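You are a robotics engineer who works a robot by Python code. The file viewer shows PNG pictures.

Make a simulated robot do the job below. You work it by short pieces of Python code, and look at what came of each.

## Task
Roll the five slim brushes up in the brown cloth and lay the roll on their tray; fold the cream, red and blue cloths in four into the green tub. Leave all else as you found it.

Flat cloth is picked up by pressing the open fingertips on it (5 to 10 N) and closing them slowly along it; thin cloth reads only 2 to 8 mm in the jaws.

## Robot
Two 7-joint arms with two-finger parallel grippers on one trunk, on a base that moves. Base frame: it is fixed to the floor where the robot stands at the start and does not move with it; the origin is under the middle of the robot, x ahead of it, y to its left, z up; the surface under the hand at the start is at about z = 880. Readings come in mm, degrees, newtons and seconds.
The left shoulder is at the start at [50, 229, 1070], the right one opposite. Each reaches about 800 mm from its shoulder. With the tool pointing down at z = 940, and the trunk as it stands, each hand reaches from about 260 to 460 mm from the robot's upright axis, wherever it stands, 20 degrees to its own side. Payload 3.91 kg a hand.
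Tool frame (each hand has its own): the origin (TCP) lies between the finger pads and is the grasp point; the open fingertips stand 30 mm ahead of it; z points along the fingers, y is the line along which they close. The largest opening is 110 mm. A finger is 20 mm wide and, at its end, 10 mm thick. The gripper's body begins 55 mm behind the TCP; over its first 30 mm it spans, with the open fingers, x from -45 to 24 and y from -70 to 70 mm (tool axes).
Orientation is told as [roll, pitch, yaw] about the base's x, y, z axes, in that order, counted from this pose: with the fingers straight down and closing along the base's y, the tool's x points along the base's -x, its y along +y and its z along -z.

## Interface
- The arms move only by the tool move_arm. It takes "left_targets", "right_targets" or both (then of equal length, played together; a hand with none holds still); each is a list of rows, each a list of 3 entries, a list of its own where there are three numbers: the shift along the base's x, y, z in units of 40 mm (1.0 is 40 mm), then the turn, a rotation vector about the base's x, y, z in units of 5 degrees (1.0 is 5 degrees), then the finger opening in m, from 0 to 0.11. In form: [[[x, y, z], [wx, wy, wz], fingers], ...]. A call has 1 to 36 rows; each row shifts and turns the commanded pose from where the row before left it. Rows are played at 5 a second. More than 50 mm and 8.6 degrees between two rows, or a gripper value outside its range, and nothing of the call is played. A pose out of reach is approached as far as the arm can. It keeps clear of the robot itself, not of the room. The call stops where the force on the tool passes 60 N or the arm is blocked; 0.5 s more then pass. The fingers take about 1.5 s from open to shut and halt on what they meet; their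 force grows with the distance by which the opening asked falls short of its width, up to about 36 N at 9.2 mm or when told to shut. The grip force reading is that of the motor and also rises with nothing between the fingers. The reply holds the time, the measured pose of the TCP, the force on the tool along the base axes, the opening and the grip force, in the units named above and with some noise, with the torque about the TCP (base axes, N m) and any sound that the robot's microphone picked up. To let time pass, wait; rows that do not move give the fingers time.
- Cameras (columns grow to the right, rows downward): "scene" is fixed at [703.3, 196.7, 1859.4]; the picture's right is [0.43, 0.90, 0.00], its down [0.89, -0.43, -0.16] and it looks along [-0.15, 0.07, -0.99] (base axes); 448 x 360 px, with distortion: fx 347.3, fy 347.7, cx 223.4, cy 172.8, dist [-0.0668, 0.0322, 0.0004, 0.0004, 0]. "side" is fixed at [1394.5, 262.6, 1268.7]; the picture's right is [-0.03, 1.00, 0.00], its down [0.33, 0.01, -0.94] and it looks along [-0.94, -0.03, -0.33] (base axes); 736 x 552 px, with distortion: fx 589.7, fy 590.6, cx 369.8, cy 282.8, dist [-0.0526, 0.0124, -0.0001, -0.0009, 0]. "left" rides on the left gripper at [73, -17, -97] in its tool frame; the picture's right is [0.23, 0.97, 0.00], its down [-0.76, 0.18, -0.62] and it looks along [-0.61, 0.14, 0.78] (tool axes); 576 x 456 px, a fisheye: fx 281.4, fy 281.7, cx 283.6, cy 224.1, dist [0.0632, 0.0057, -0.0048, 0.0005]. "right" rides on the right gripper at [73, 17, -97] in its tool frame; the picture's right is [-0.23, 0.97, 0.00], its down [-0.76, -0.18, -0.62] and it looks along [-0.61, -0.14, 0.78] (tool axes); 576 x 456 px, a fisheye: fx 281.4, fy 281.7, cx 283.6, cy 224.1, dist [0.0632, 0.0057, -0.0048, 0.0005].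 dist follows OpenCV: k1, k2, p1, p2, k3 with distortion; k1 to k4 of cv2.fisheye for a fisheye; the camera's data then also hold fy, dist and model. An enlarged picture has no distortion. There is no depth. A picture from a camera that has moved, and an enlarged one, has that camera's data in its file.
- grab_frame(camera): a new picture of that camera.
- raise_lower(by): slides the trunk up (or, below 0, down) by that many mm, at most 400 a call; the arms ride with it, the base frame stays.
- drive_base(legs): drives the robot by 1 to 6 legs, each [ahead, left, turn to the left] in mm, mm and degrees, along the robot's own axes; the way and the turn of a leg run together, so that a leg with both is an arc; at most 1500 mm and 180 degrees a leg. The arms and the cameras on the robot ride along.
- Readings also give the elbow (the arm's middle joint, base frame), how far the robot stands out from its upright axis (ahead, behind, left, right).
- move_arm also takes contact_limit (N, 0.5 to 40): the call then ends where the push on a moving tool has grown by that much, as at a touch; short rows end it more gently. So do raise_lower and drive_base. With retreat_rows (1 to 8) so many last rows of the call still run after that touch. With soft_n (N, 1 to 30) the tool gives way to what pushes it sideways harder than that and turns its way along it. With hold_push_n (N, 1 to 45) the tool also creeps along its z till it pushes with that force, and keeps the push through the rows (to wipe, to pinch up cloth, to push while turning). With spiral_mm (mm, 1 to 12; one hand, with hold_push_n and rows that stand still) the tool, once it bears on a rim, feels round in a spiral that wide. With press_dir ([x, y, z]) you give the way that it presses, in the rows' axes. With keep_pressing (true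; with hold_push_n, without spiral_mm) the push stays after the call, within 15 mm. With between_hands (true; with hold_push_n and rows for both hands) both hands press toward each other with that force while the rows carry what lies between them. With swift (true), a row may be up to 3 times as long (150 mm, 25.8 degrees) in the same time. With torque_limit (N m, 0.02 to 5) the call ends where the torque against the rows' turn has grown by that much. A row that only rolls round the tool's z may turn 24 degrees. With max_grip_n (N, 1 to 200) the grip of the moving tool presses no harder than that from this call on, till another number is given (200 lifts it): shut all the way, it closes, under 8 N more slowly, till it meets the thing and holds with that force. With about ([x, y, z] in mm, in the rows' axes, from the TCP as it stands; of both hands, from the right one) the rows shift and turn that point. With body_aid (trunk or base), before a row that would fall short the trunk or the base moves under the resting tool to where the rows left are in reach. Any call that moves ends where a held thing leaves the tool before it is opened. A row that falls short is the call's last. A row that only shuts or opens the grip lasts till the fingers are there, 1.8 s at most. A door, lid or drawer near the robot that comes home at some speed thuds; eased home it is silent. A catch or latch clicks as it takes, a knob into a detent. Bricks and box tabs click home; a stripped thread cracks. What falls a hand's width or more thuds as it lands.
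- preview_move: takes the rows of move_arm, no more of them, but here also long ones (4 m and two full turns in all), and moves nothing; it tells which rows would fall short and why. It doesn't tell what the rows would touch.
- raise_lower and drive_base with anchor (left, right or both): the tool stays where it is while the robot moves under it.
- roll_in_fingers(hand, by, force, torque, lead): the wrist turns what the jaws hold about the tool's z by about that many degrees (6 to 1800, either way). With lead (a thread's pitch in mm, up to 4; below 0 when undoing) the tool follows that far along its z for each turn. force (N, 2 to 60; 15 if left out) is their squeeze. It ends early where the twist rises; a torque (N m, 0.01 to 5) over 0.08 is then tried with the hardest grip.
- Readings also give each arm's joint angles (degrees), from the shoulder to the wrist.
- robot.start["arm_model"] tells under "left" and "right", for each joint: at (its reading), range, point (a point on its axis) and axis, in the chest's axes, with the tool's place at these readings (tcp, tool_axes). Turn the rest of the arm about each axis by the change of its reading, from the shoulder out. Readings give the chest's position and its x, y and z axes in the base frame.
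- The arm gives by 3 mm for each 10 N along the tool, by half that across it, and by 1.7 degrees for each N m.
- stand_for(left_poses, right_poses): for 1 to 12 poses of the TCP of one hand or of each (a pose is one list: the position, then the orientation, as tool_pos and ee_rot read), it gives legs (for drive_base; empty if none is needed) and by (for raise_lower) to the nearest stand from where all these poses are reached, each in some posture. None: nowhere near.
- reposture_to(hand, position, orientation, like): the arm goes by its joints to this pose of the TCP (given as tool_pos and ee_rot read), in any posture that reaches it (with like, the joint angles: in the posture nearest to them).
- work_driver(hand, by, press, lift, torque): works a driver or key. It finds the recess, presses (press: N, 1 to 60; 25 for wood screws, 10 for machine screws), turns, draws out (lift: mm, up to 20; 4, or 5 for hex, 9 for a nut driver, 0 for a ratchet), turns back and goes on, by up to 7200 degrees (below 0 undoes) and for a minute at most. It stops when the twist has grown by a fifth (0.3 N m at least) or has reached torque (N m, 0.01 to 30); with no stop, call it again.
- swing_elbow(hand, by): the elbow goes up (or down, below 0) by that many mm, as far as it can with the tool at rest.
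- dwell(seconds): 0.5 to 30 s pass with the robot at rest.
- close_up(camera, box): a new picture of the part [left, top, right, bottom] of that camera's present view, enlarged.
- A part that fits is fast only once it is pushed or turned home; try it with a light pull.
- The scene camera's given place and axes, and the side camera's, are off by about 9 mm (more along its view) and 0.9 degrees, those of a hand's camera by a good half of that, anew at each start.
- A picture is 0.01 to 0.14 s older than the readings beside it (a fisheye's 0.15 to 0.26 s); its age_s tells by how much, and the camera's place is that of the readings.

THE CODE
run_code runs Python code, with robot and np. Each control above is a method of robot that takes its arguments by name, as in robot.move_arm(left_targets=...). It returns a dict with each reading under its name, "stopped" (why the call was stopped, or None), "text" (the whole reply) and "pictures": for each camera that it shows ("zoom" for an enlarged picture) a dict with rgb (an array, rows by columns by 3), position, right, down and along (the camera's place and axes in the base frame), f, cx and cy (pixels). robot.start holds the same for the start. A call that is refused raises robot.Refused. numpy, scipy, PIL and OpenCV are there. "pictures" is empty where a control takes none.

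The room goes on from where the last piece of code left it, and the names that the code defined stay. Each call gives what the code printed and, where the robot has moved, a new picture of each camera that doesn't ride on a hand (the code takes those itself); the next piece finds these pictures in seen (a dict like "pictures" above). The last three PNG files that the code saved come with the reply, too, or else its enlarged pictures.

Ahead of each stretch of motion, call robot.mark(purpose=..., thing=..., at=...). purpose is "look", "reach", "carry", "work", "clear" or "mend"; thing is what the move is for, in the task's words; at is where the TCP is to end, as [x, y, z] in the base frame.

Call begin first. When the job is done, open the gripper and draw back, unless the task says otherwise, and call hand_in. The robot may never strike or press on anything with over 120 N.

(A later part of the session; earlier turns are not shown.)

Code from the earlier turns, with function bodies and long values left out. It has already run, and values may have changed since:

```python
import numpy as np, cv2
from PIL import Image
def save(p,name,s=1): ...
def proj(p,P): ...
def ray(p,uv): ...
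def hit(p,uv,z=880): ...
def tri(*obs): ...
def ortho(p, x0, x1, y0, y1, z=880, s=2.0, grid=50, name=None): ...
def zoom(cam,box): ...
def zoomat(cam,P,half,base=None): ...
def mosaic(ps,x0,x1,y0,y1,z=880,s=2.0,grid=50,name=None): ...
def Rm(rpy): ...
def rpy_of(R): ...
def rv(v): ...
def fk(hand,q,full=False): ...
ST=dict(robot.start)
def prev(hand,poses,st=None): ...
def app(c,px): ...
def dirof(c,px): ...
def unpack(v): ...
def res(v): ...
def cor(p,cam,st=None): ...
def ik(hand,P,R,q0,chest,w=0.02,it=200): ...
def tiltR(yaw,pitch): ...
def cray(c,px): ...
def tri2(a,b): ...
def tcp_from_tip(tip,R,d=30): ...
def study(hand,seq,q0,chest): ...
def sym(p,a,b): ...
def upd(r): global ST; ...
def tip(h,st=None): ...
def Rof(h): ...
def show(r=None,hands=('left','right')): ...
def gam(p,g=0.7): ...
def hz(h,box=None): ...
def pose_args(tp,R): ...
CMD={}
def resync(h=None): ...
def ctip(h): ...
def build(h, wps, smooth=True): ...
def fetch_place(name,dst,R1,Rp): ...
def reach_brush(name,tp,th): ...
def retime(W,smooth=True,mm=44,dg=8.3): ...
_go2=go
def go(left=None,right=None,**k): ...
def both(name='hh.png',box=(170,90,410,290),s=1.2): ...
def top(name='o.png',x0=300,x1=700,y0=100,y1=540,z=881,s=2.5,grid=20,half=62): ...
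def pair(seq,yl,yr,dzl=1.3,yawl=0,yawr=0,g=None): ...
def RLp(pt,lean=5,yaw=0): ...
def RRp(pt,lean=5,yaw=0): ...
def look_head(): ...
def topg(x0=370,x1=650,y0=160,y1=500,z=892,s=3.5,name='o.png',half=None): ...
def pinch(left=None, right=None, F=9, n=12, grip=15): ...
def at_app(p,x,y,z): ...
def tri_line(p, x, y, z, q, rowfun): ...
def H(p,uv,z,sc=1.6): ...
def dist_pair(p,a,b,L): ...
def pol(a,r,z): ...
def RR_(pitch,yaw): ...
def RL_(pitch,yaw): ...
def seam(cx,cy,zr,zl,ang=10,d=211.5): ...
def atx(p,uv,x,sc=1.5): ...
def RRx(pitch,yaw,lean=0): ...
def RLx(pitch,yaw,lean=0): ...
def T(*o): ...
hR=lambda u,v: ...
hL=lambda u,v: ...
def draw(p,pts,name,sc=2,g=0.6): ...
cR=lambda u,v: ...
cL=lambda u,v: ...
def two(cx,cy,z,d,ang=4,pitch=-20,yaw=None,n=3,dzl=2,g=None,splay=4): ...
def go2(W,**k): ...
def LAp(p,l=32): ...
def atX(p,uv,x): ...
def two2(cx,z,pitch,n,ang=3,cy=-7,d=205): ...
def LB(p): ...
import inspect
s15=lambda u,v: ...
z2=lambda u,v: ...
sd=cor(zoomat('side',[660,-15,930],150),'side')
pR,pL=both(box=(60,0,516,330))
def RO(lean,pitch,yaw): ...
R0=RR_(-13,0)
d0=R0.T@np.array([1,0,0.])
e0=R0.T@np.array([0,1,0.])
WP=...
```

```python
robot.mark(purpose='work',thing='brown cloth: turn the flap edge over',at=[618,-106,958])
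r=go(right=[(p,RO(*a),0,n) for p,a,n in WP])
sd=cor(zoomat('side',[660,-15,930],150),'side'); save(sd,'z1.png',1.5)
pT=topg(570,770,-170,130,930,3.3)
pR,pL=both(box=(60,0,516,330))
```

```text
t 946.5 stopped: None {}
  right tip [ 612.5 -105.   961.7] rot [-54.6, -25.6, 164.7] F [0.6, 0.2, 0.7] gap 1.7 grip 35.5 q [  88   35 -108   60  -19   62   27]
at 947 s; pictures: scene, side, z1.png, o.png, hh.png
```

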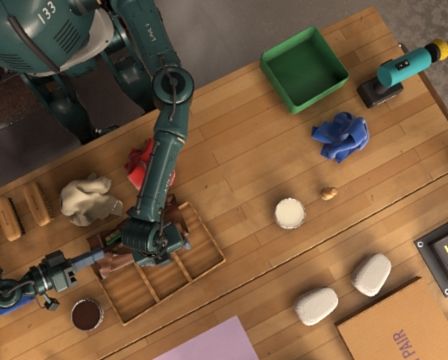

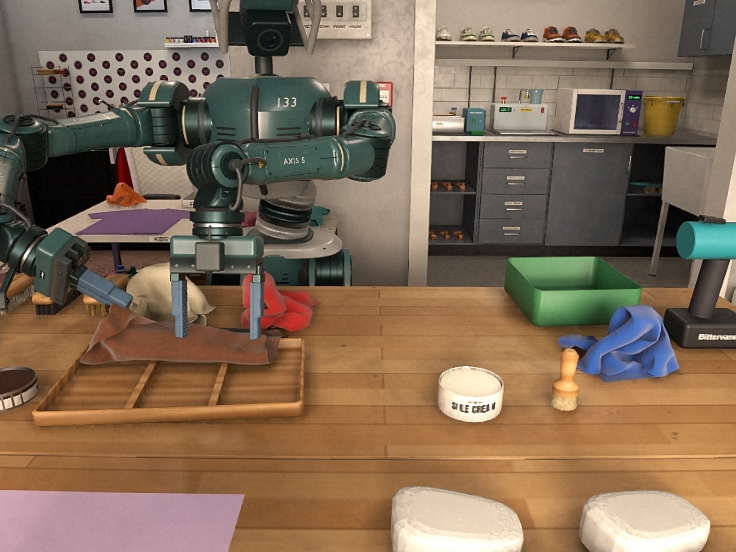

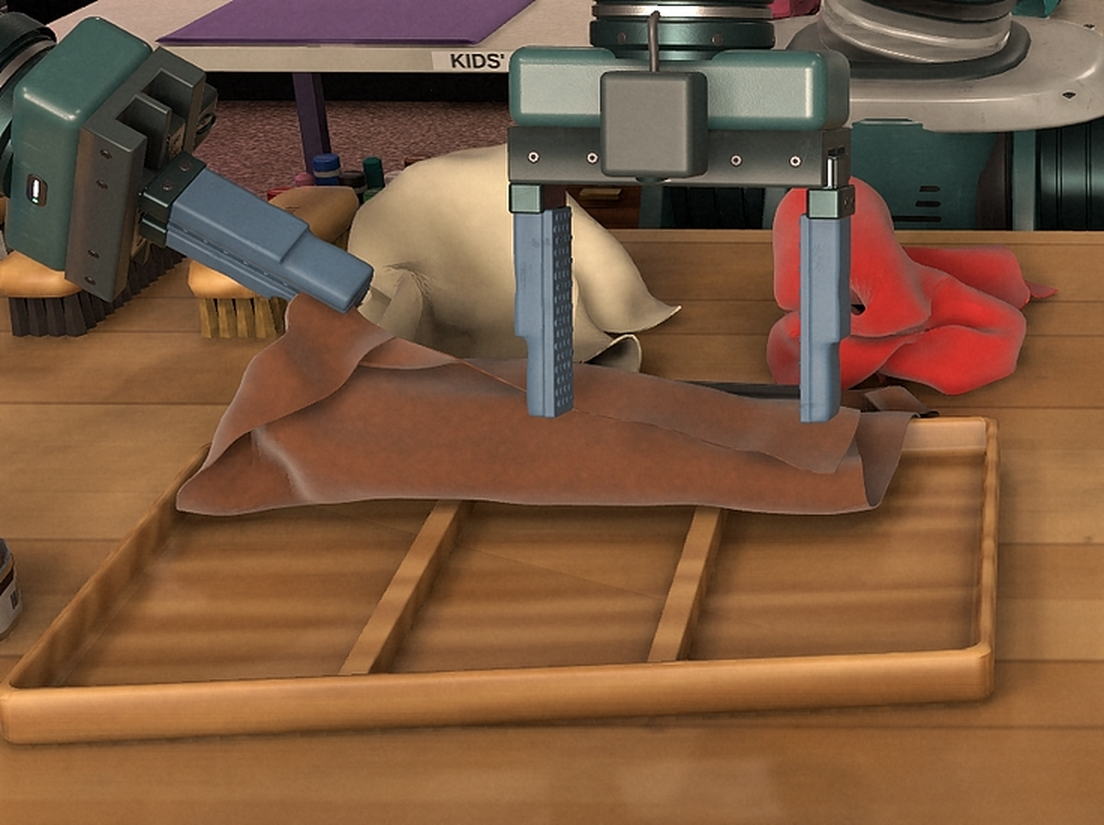

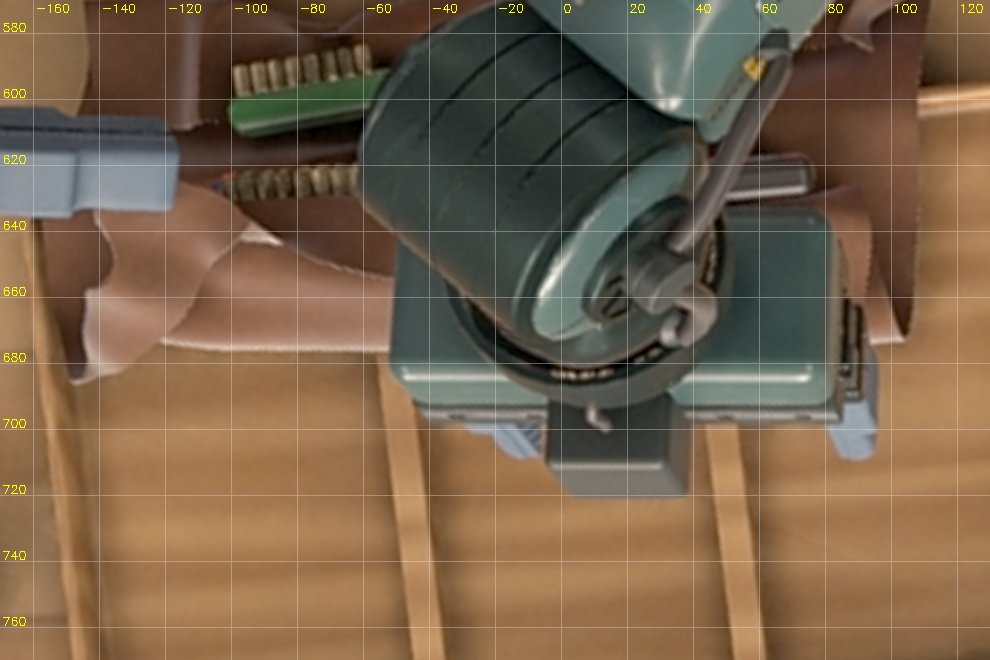

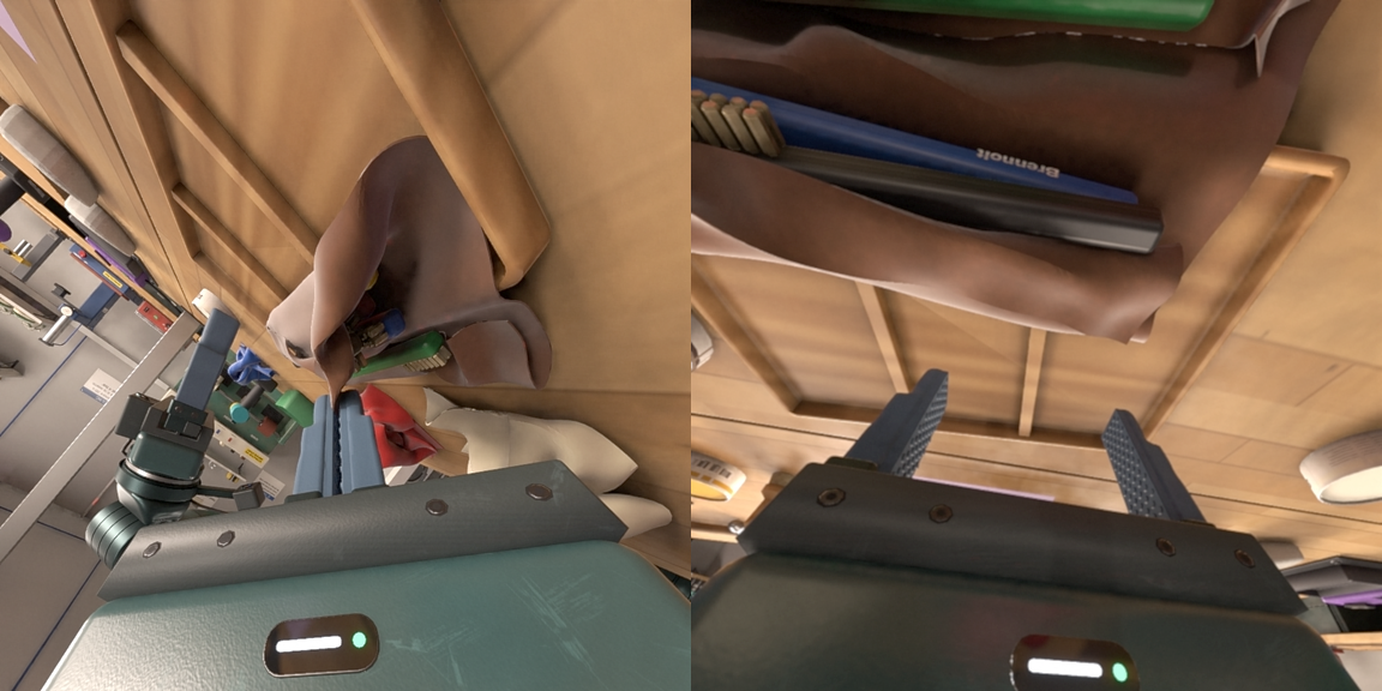

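```python
robot.mark(purpose='mend',thing='brown cloth: take the raised flap edge',at=[657,-35,965])
resync(); CMD['right'][2]=0; CMD['left'][2]=87
Rr0=Rof('right')
go(left=[([685,20,965],rv([-8,0,0])@RR_(-10,-40),50,6),([658,-30,968],RLx(-5,0,16),26,7)],right=[([620,-103,958],Rr0,0,4)])
sd=cor(zoomat('side',[660,-15,930],150),'side'); save(sd,'z1.png',1.5)
pL=hz('left',(150,60,430,340)); Image.fromarray(gam(pL,0.75)).resize((1152,1152),Image.LANCZOS).save('l.png')
pR=hz('right',(190,70,390,270)); Image.fromarray(gam(pR,0.7)).resize((1152,1152),Image.LANCZOS).save('r.png')
```

```text
t 950.1 stopped: None {}
  left tip [658.3 -29.5 968.2] rot [5.2, -15.8, -91.3] F [-1.1, 1.6, -0.2] gap 25.8 grip 0.1 q [ 85   2 -75  43  85 -82 -51]
  right tip [ 619.6 -103.6  958. ] rot [-54.6, -25.6, 164.6] F [0.0, 0.1, 0.5] gap 1.7 grip 36.0 q [  88   33 -108   57  -18   63   26]
at 950 s; pictures: scene, side, z1.png, l.png, r.png
```

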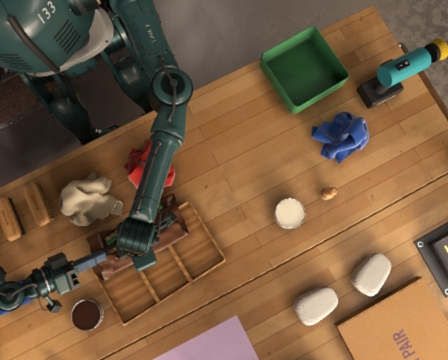

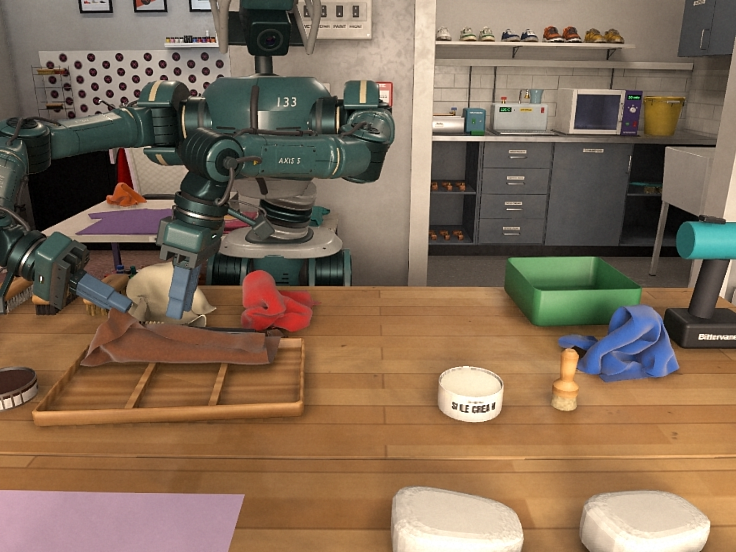

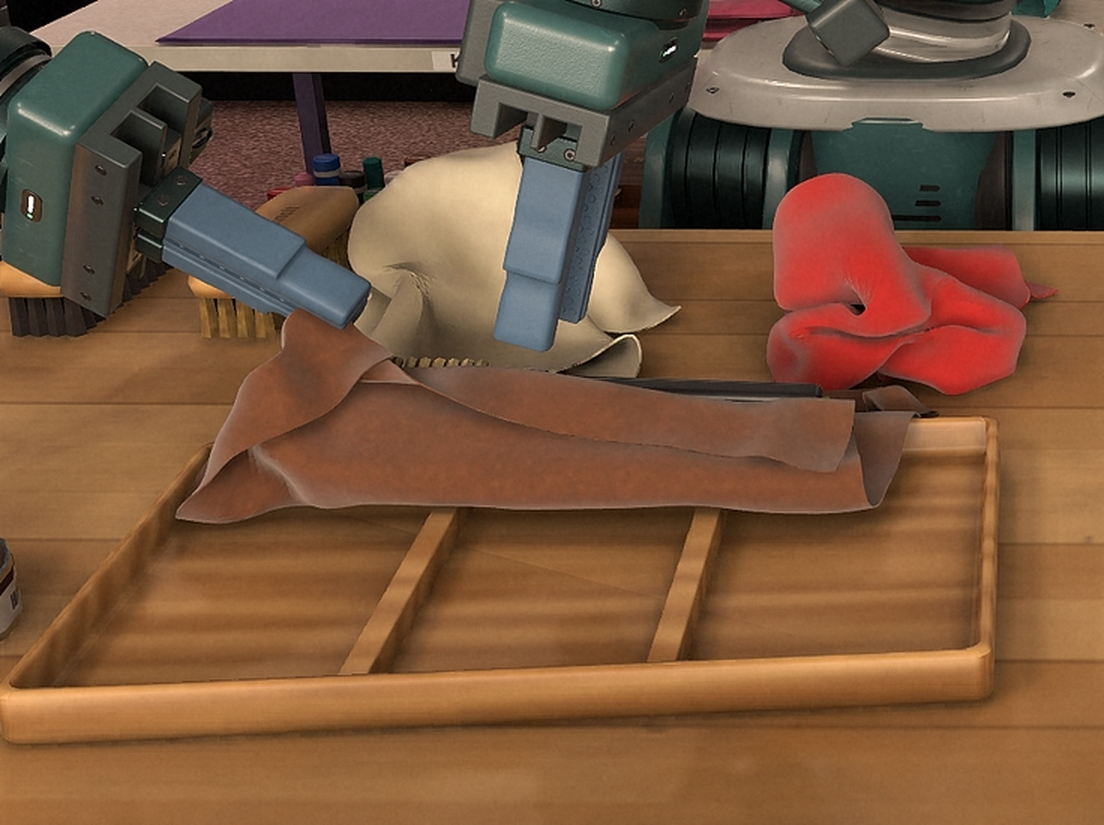

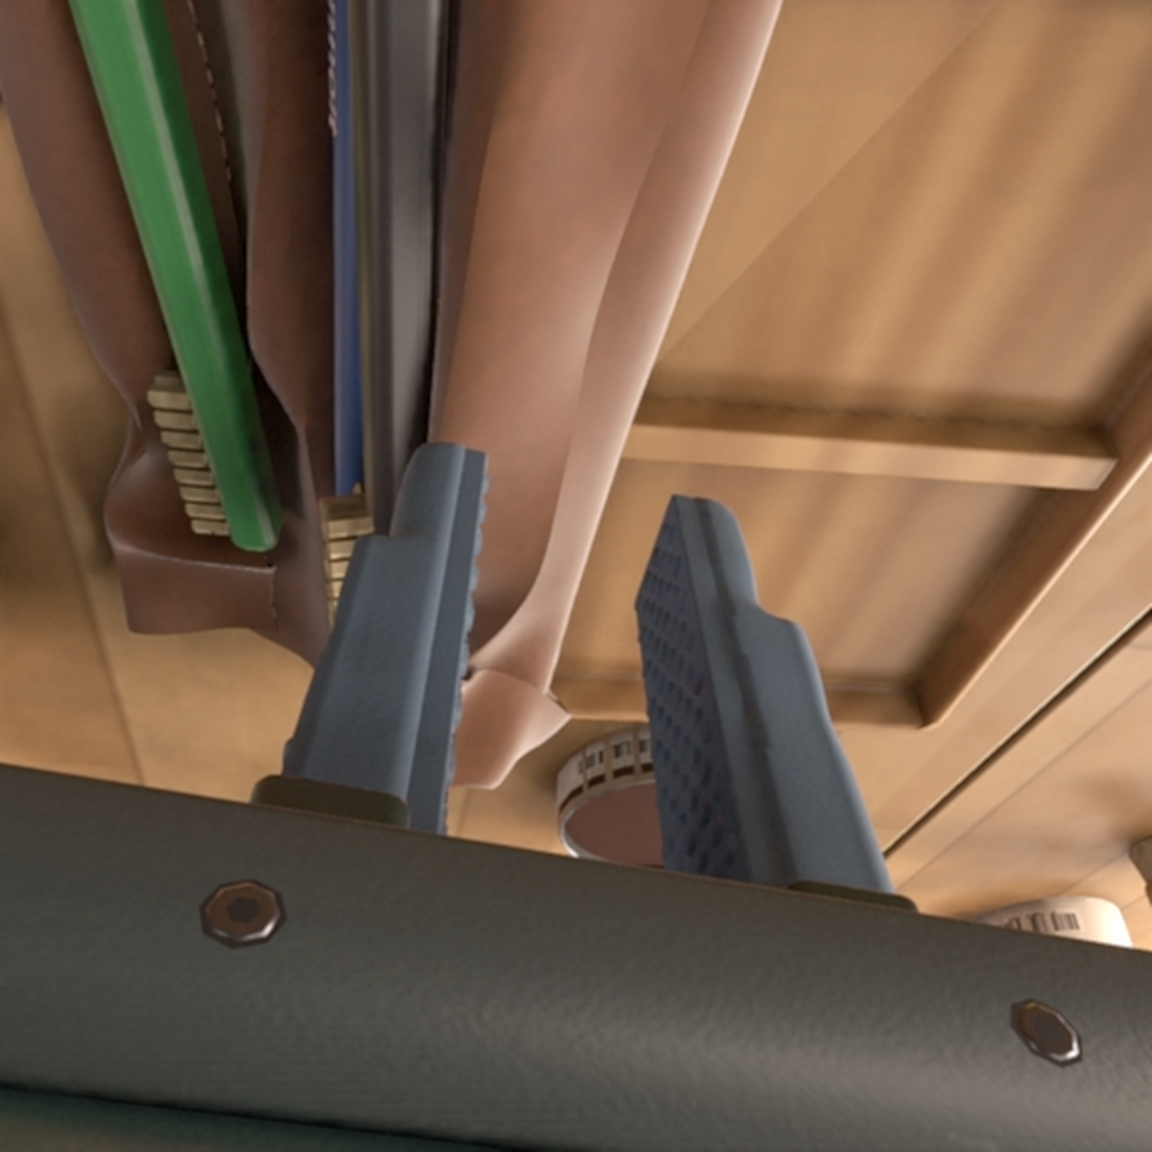

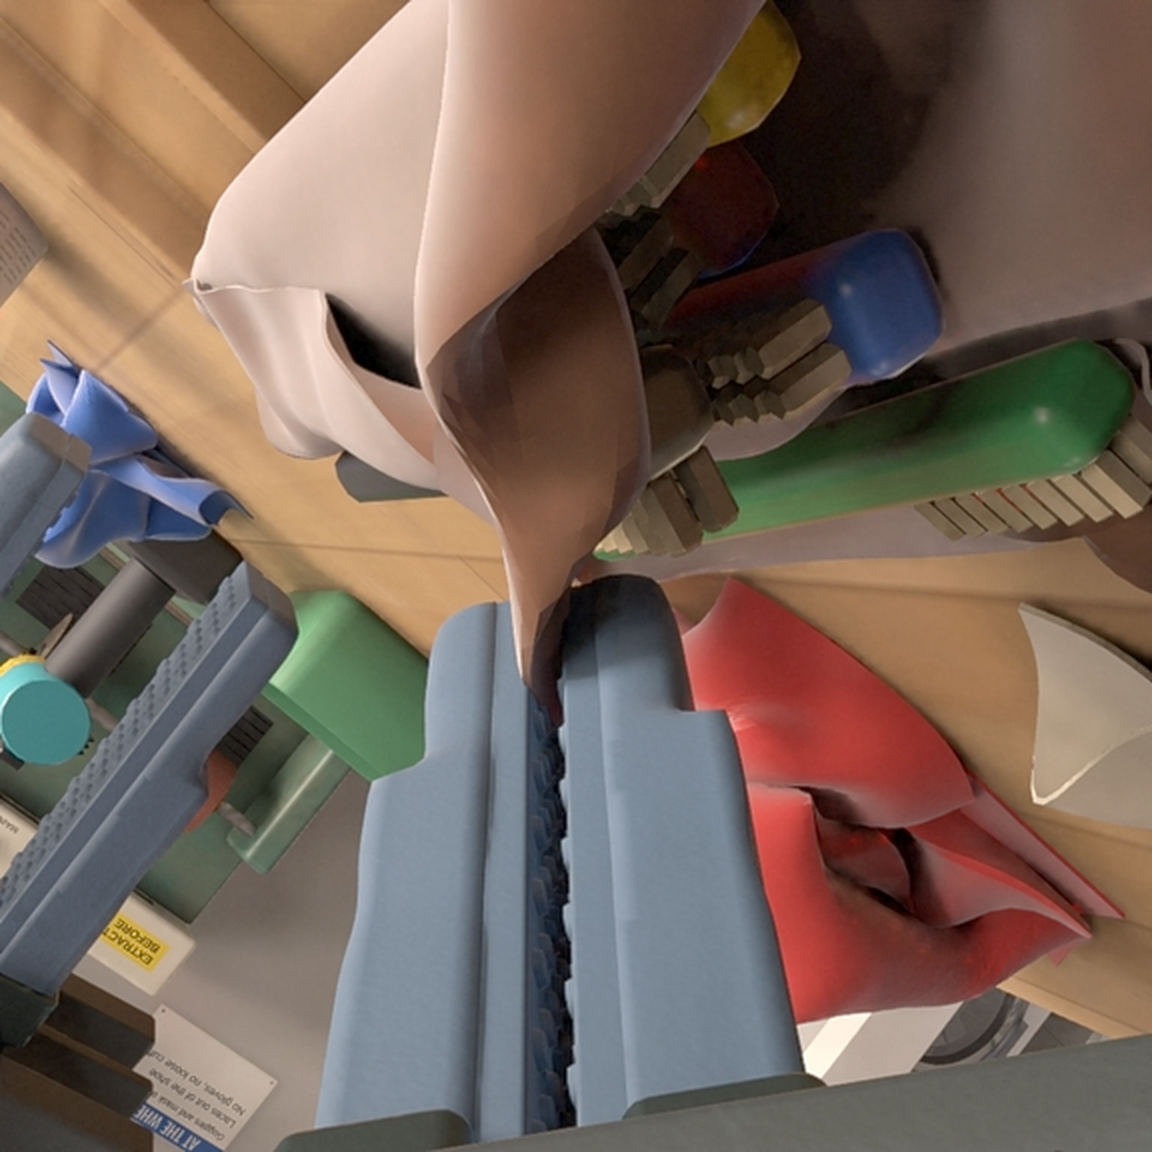

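```python
def Lfront(P,pitch,lean,op=110,yaw=0):
    # left hand x-closing; P = told place of the front finger's pad-side tip edge (middle)
    R=RLx(pitch,yaw,lean); ax=R[:,1]*np.sign(R[0,1])
    return np.array(P,float)-ax*op/2,R,op
a=Lfront([684,-45,948],2,18)
go(left=[(a[0]+[10,8,14],RLx(-2,0,18),90,4),(*a,3)],right=[([636,-104,971],Rr0,0,5)])
sd=cor(zoomat('side',[660,-15,930],150),'side'); save(sd,'z1.png',1.5)
pL=hz('left',(200,60,500,360)); Image.fromarray(gam(pL,0.75)).resize((1152,1152),Image.LANCZOS).save('l.png')
pT=topg(570,770,-170,130,935,3.3)
```

```text
t 952.0 stopped: None {}
  left tip [628.7 -44.6 949.9] rot [-1.9, -18.0, -89.2] F [-1.6, 1.7, -0.2] gap 109.7 grip 0.0 q [ 82   1 -73  44  87 -85 -49]
  right tip [ 636.  -103.7  970.7] rot [-54.6, -25.6, 164.6] F [0.4, 0.2, 0.4] gap 1.7 grip 35.9 q [  88   30 -107   50  -18   67   27]
at 952 s; pictures: scene, side, z1.png, l.png, o.png
```

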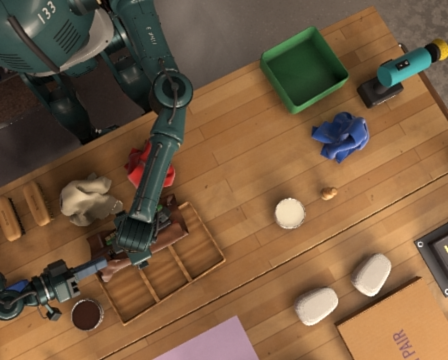

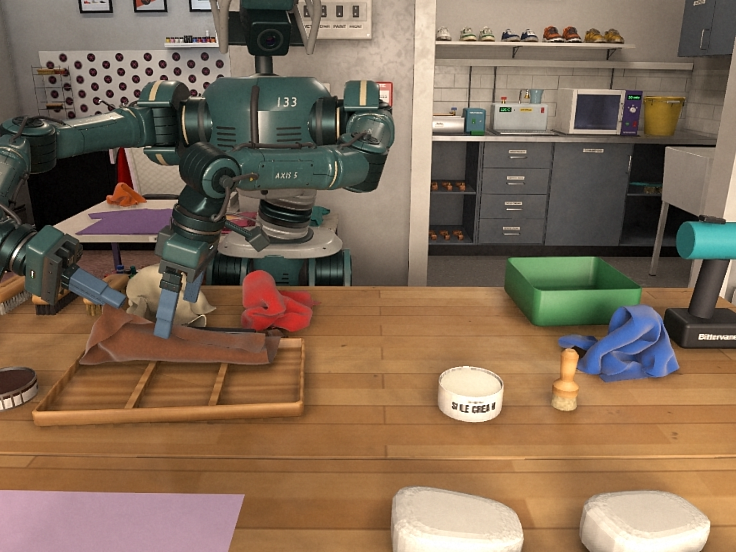

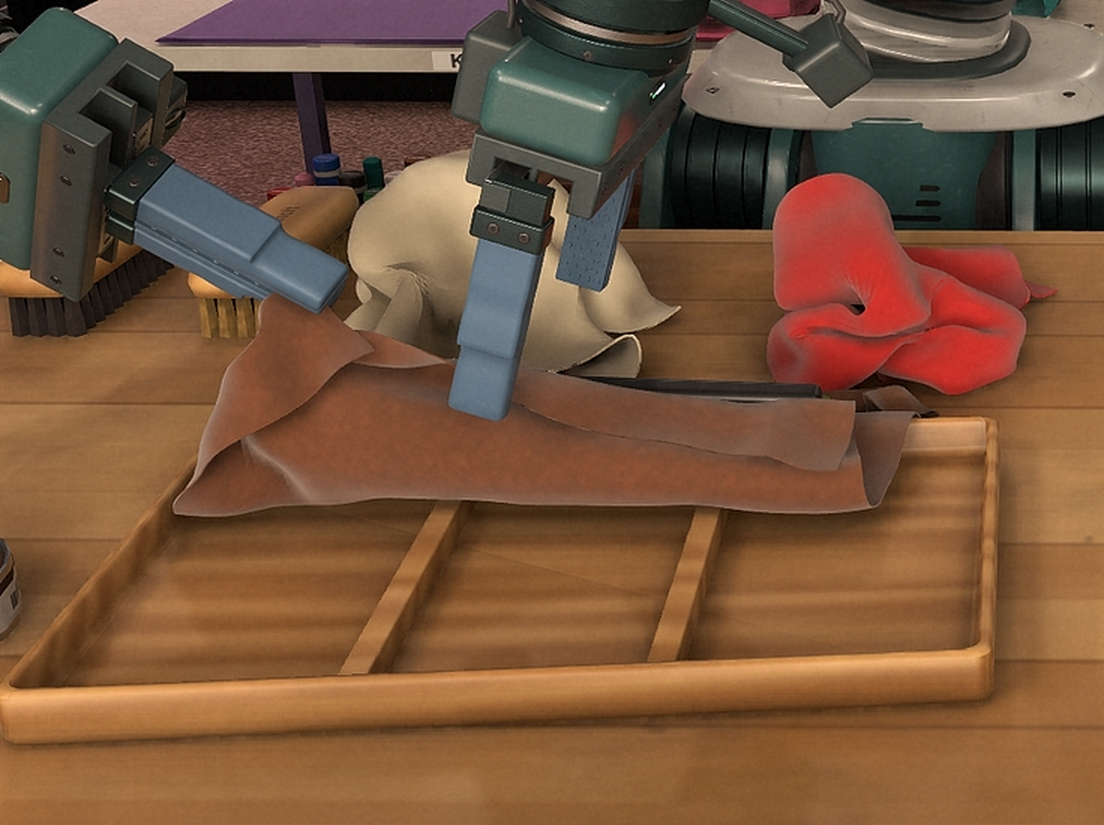

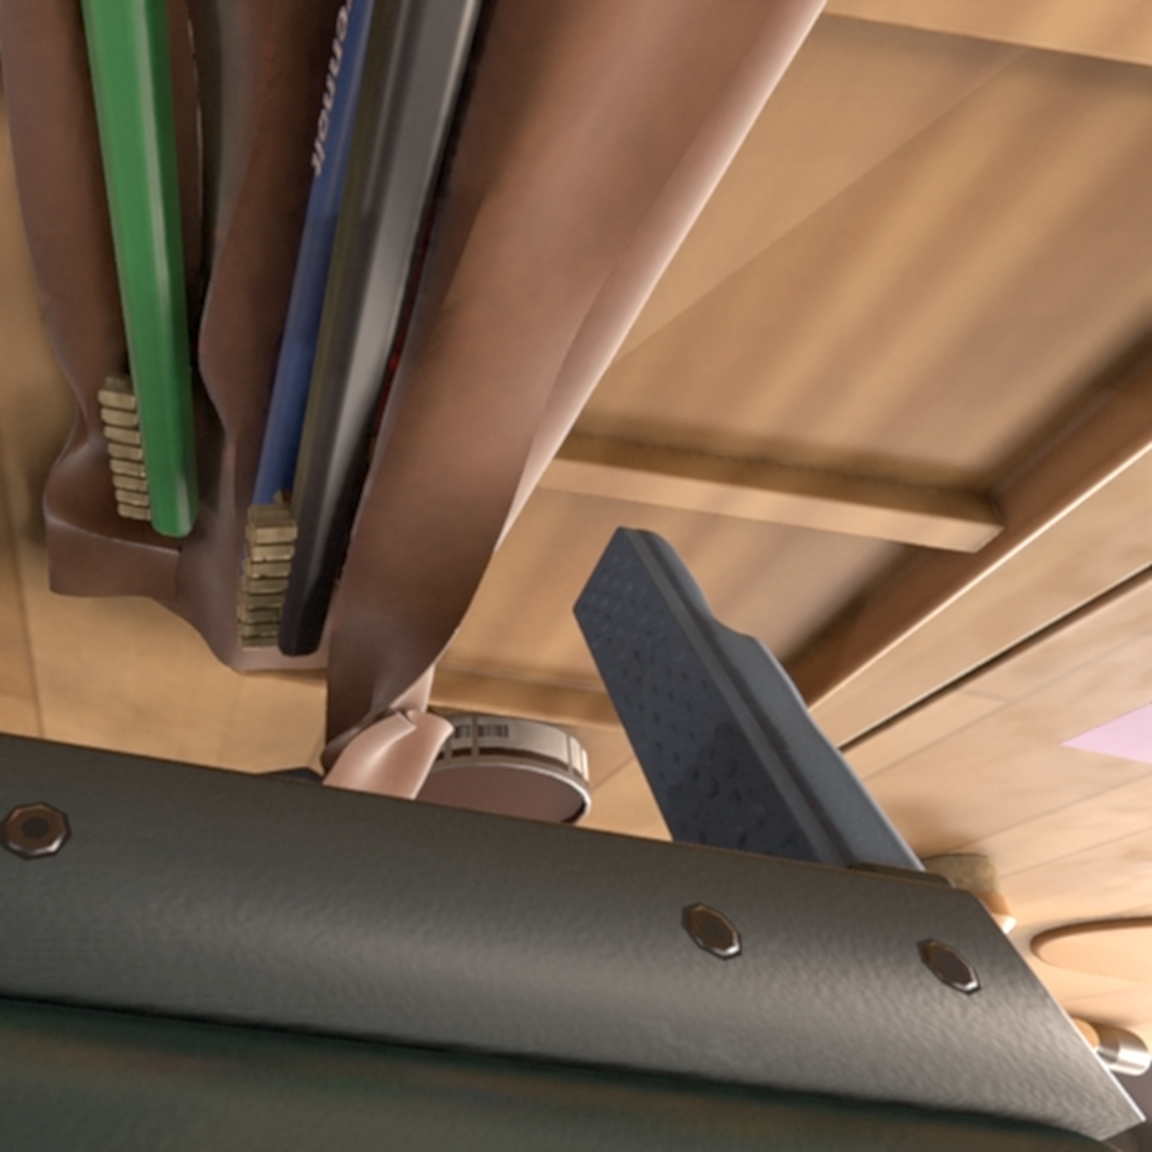

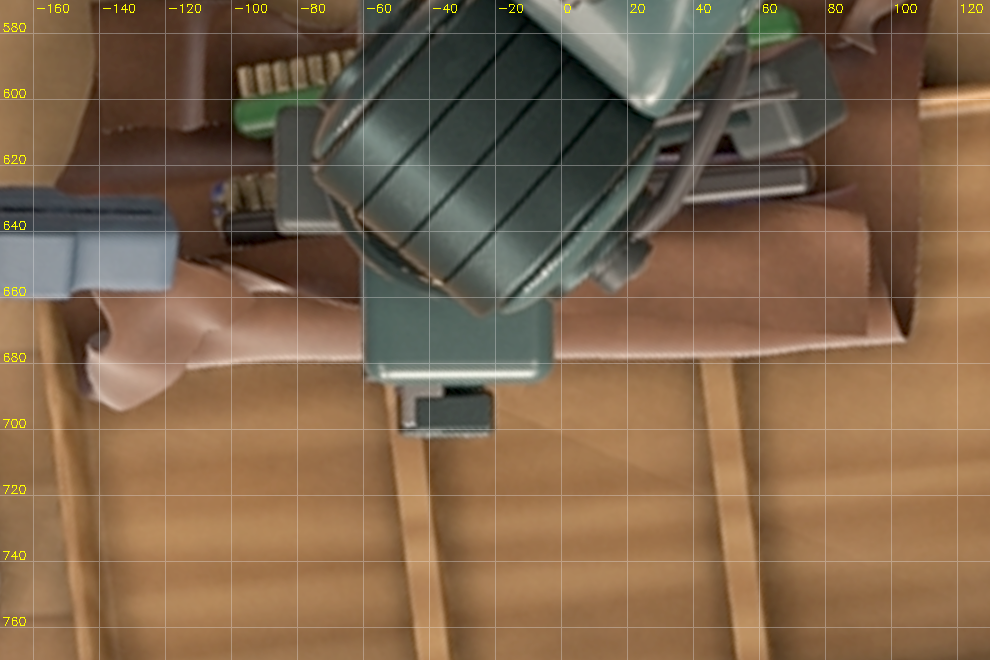

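```python
W=[(*Lfront([680,-62,931],2,18),3),(*Lfront([665,-62,932],5,18),3),(*Lfront([653,-62,940],8,18),3),(*Lfront([641,-61,945],10,16),2),(*Lfront([629,-58,946],10,14,100),2)]
go(left=W,right=[(None,None,0,5),([618,-104,962],Rr0,0,7)])
sd=cor(zoomat('side',[660,-15,930],150),'side'); save(sd,'z1.png',1.5)
pL=hz('left',(200,60,500,360)); Image.fromarray(gam(pL,0.75)).resize((1152,1152),Image.LANCZOS).save('l.png')
pT=topg(570,770,-170,130,935,3.3)
```

```text
t 955.2 stopped: None {}
  left tip [580.  -56.9 954.5] rot [-10.1, -14.1, -87.5] F [-1.2, 1.8, -0.2] gap 100.5 grip 0.1 q [ 82   1 -75  49  91 -92 -41]
  right tip [ 617.4 -104.2  961.9] rot [-54.6, -25.6, 164.6] F [0.5, 0.2, 0.3] gap 1.7 grip 35.9 q [  88   34 -107   58  -19   63   27]
at 955 s; pictures: scene, side, z1.png, l.png, o.png
```

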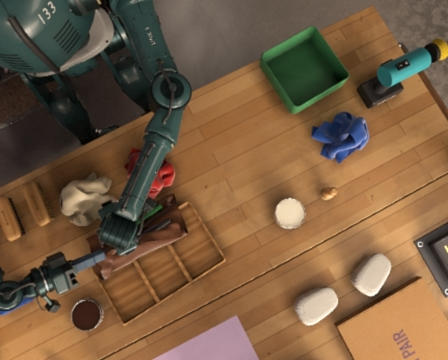

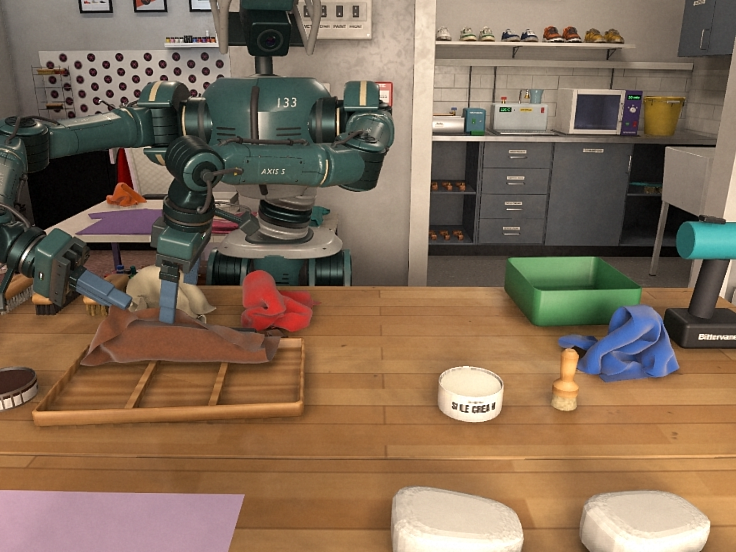

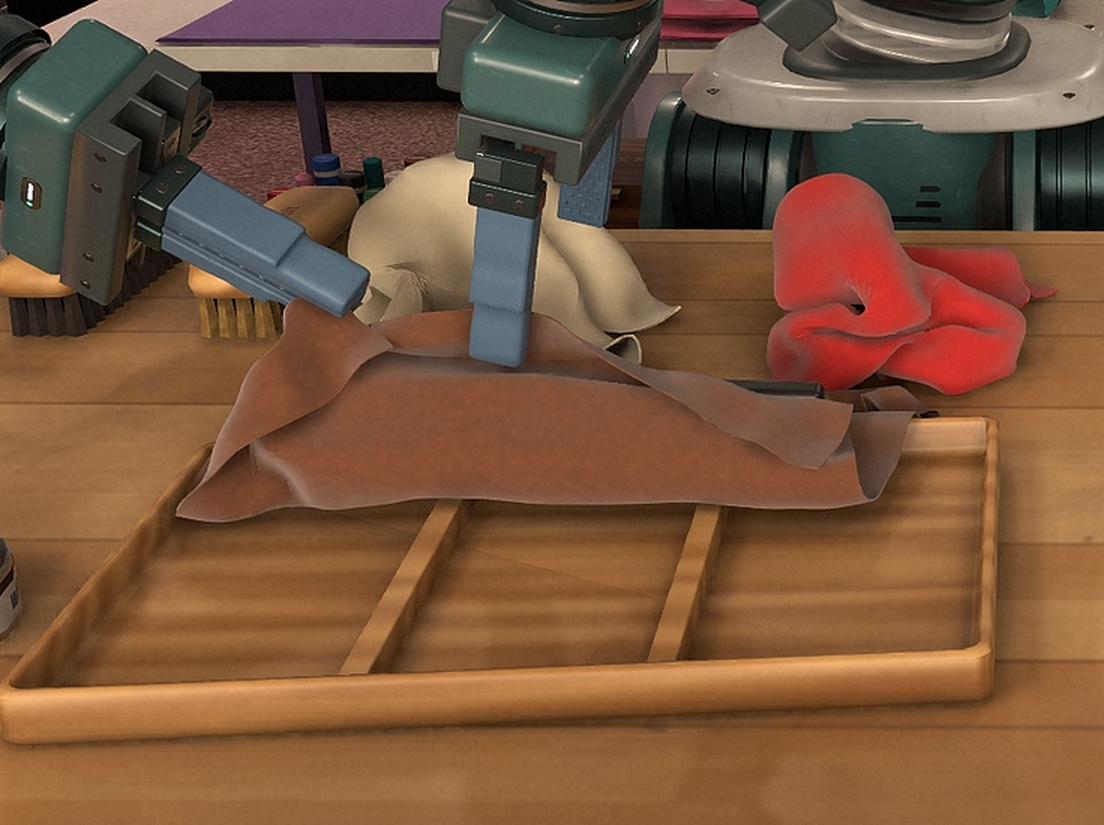

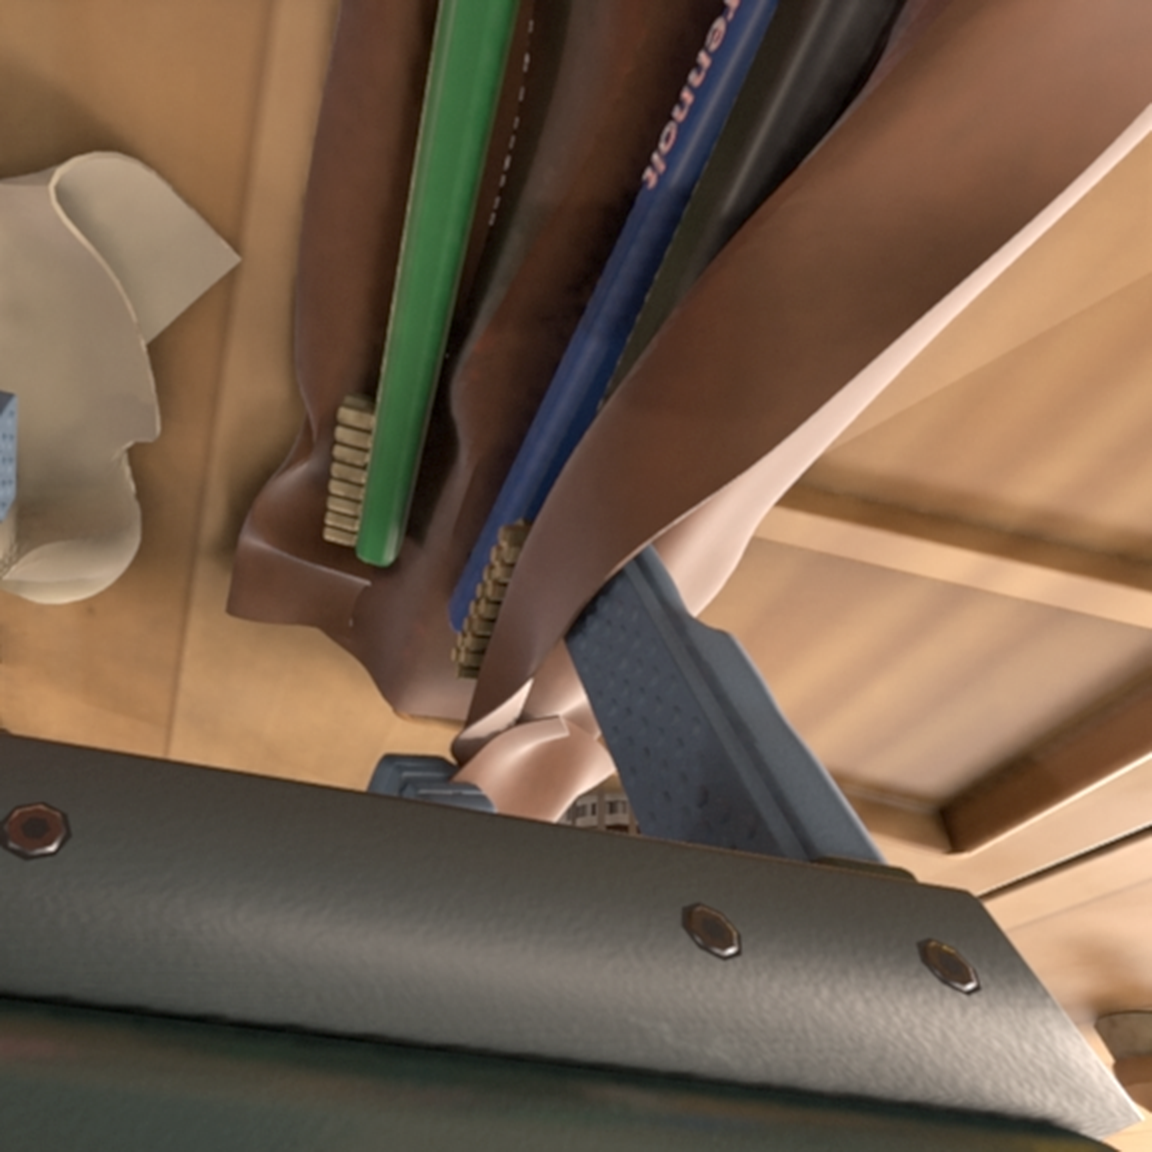

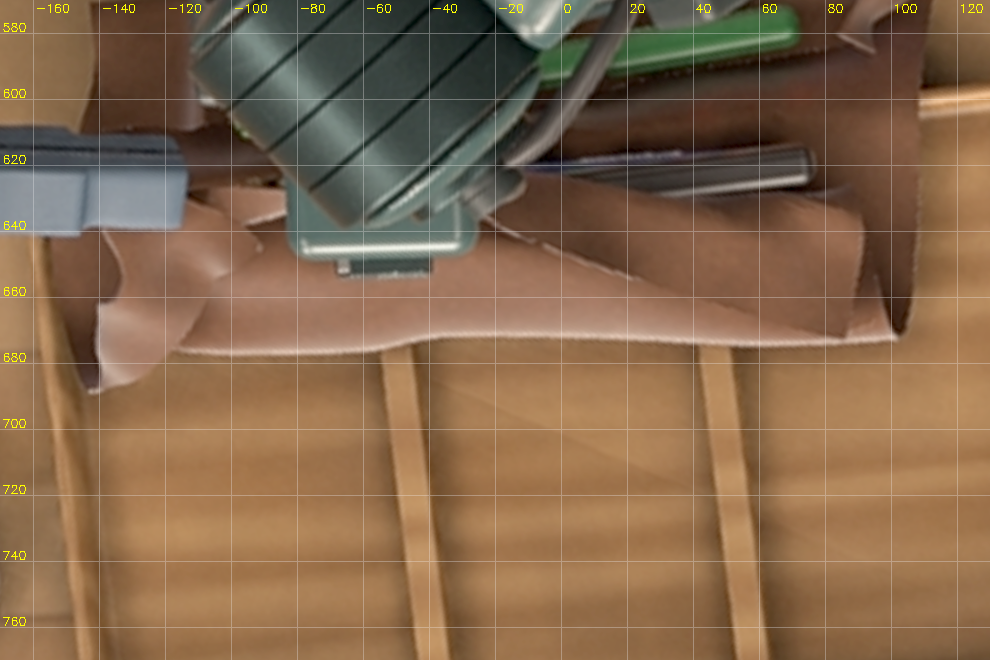

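```python
W=[(*Lfront([618,-45,944],10,10,80),3),(*Lfront([617,-10,940],10,5,70),4),(*Lfront([616,35,937],10,2,60),5),(*Lfront([614,70,935],10,2,60),4),(*Lfront([604,82,933],10,2,50),3)]
go(left=W,right=[([612,-104,956],Rr0,0,6)])
sd=cor(zoomat('side',[660,-15,930],150),'side'); save(sd,'z1.png',1.5)
pL=hz('left',(150,60,450,360)); Image.fromarray(gam(pL,0.75)).resize((1152,1152),Image.LANCZOS).save('l.png')
pT=topg(550,750,-170,130,920,3.3)
```

```text
t 959.5 stopped: None {}
  left tip [579.7  82.  936.9] rot [-10.0, -1.7, -89.7] F [-0.7, 1.6, -0.3] gap 50.0 grip 0.1 q [  83   16  -80   61   88 -100  -45]
  right tip [ 611.4 -103.6  955.3] rot [-54.6, -25.6, 164.6] F [0.5, 0.2, 0.3] gap 1.7 grip 36.0 q [  88   35 -107   60  -19   61   27]
at 959 s; pictures: scene, side, z1.png, l.png, o.png
```

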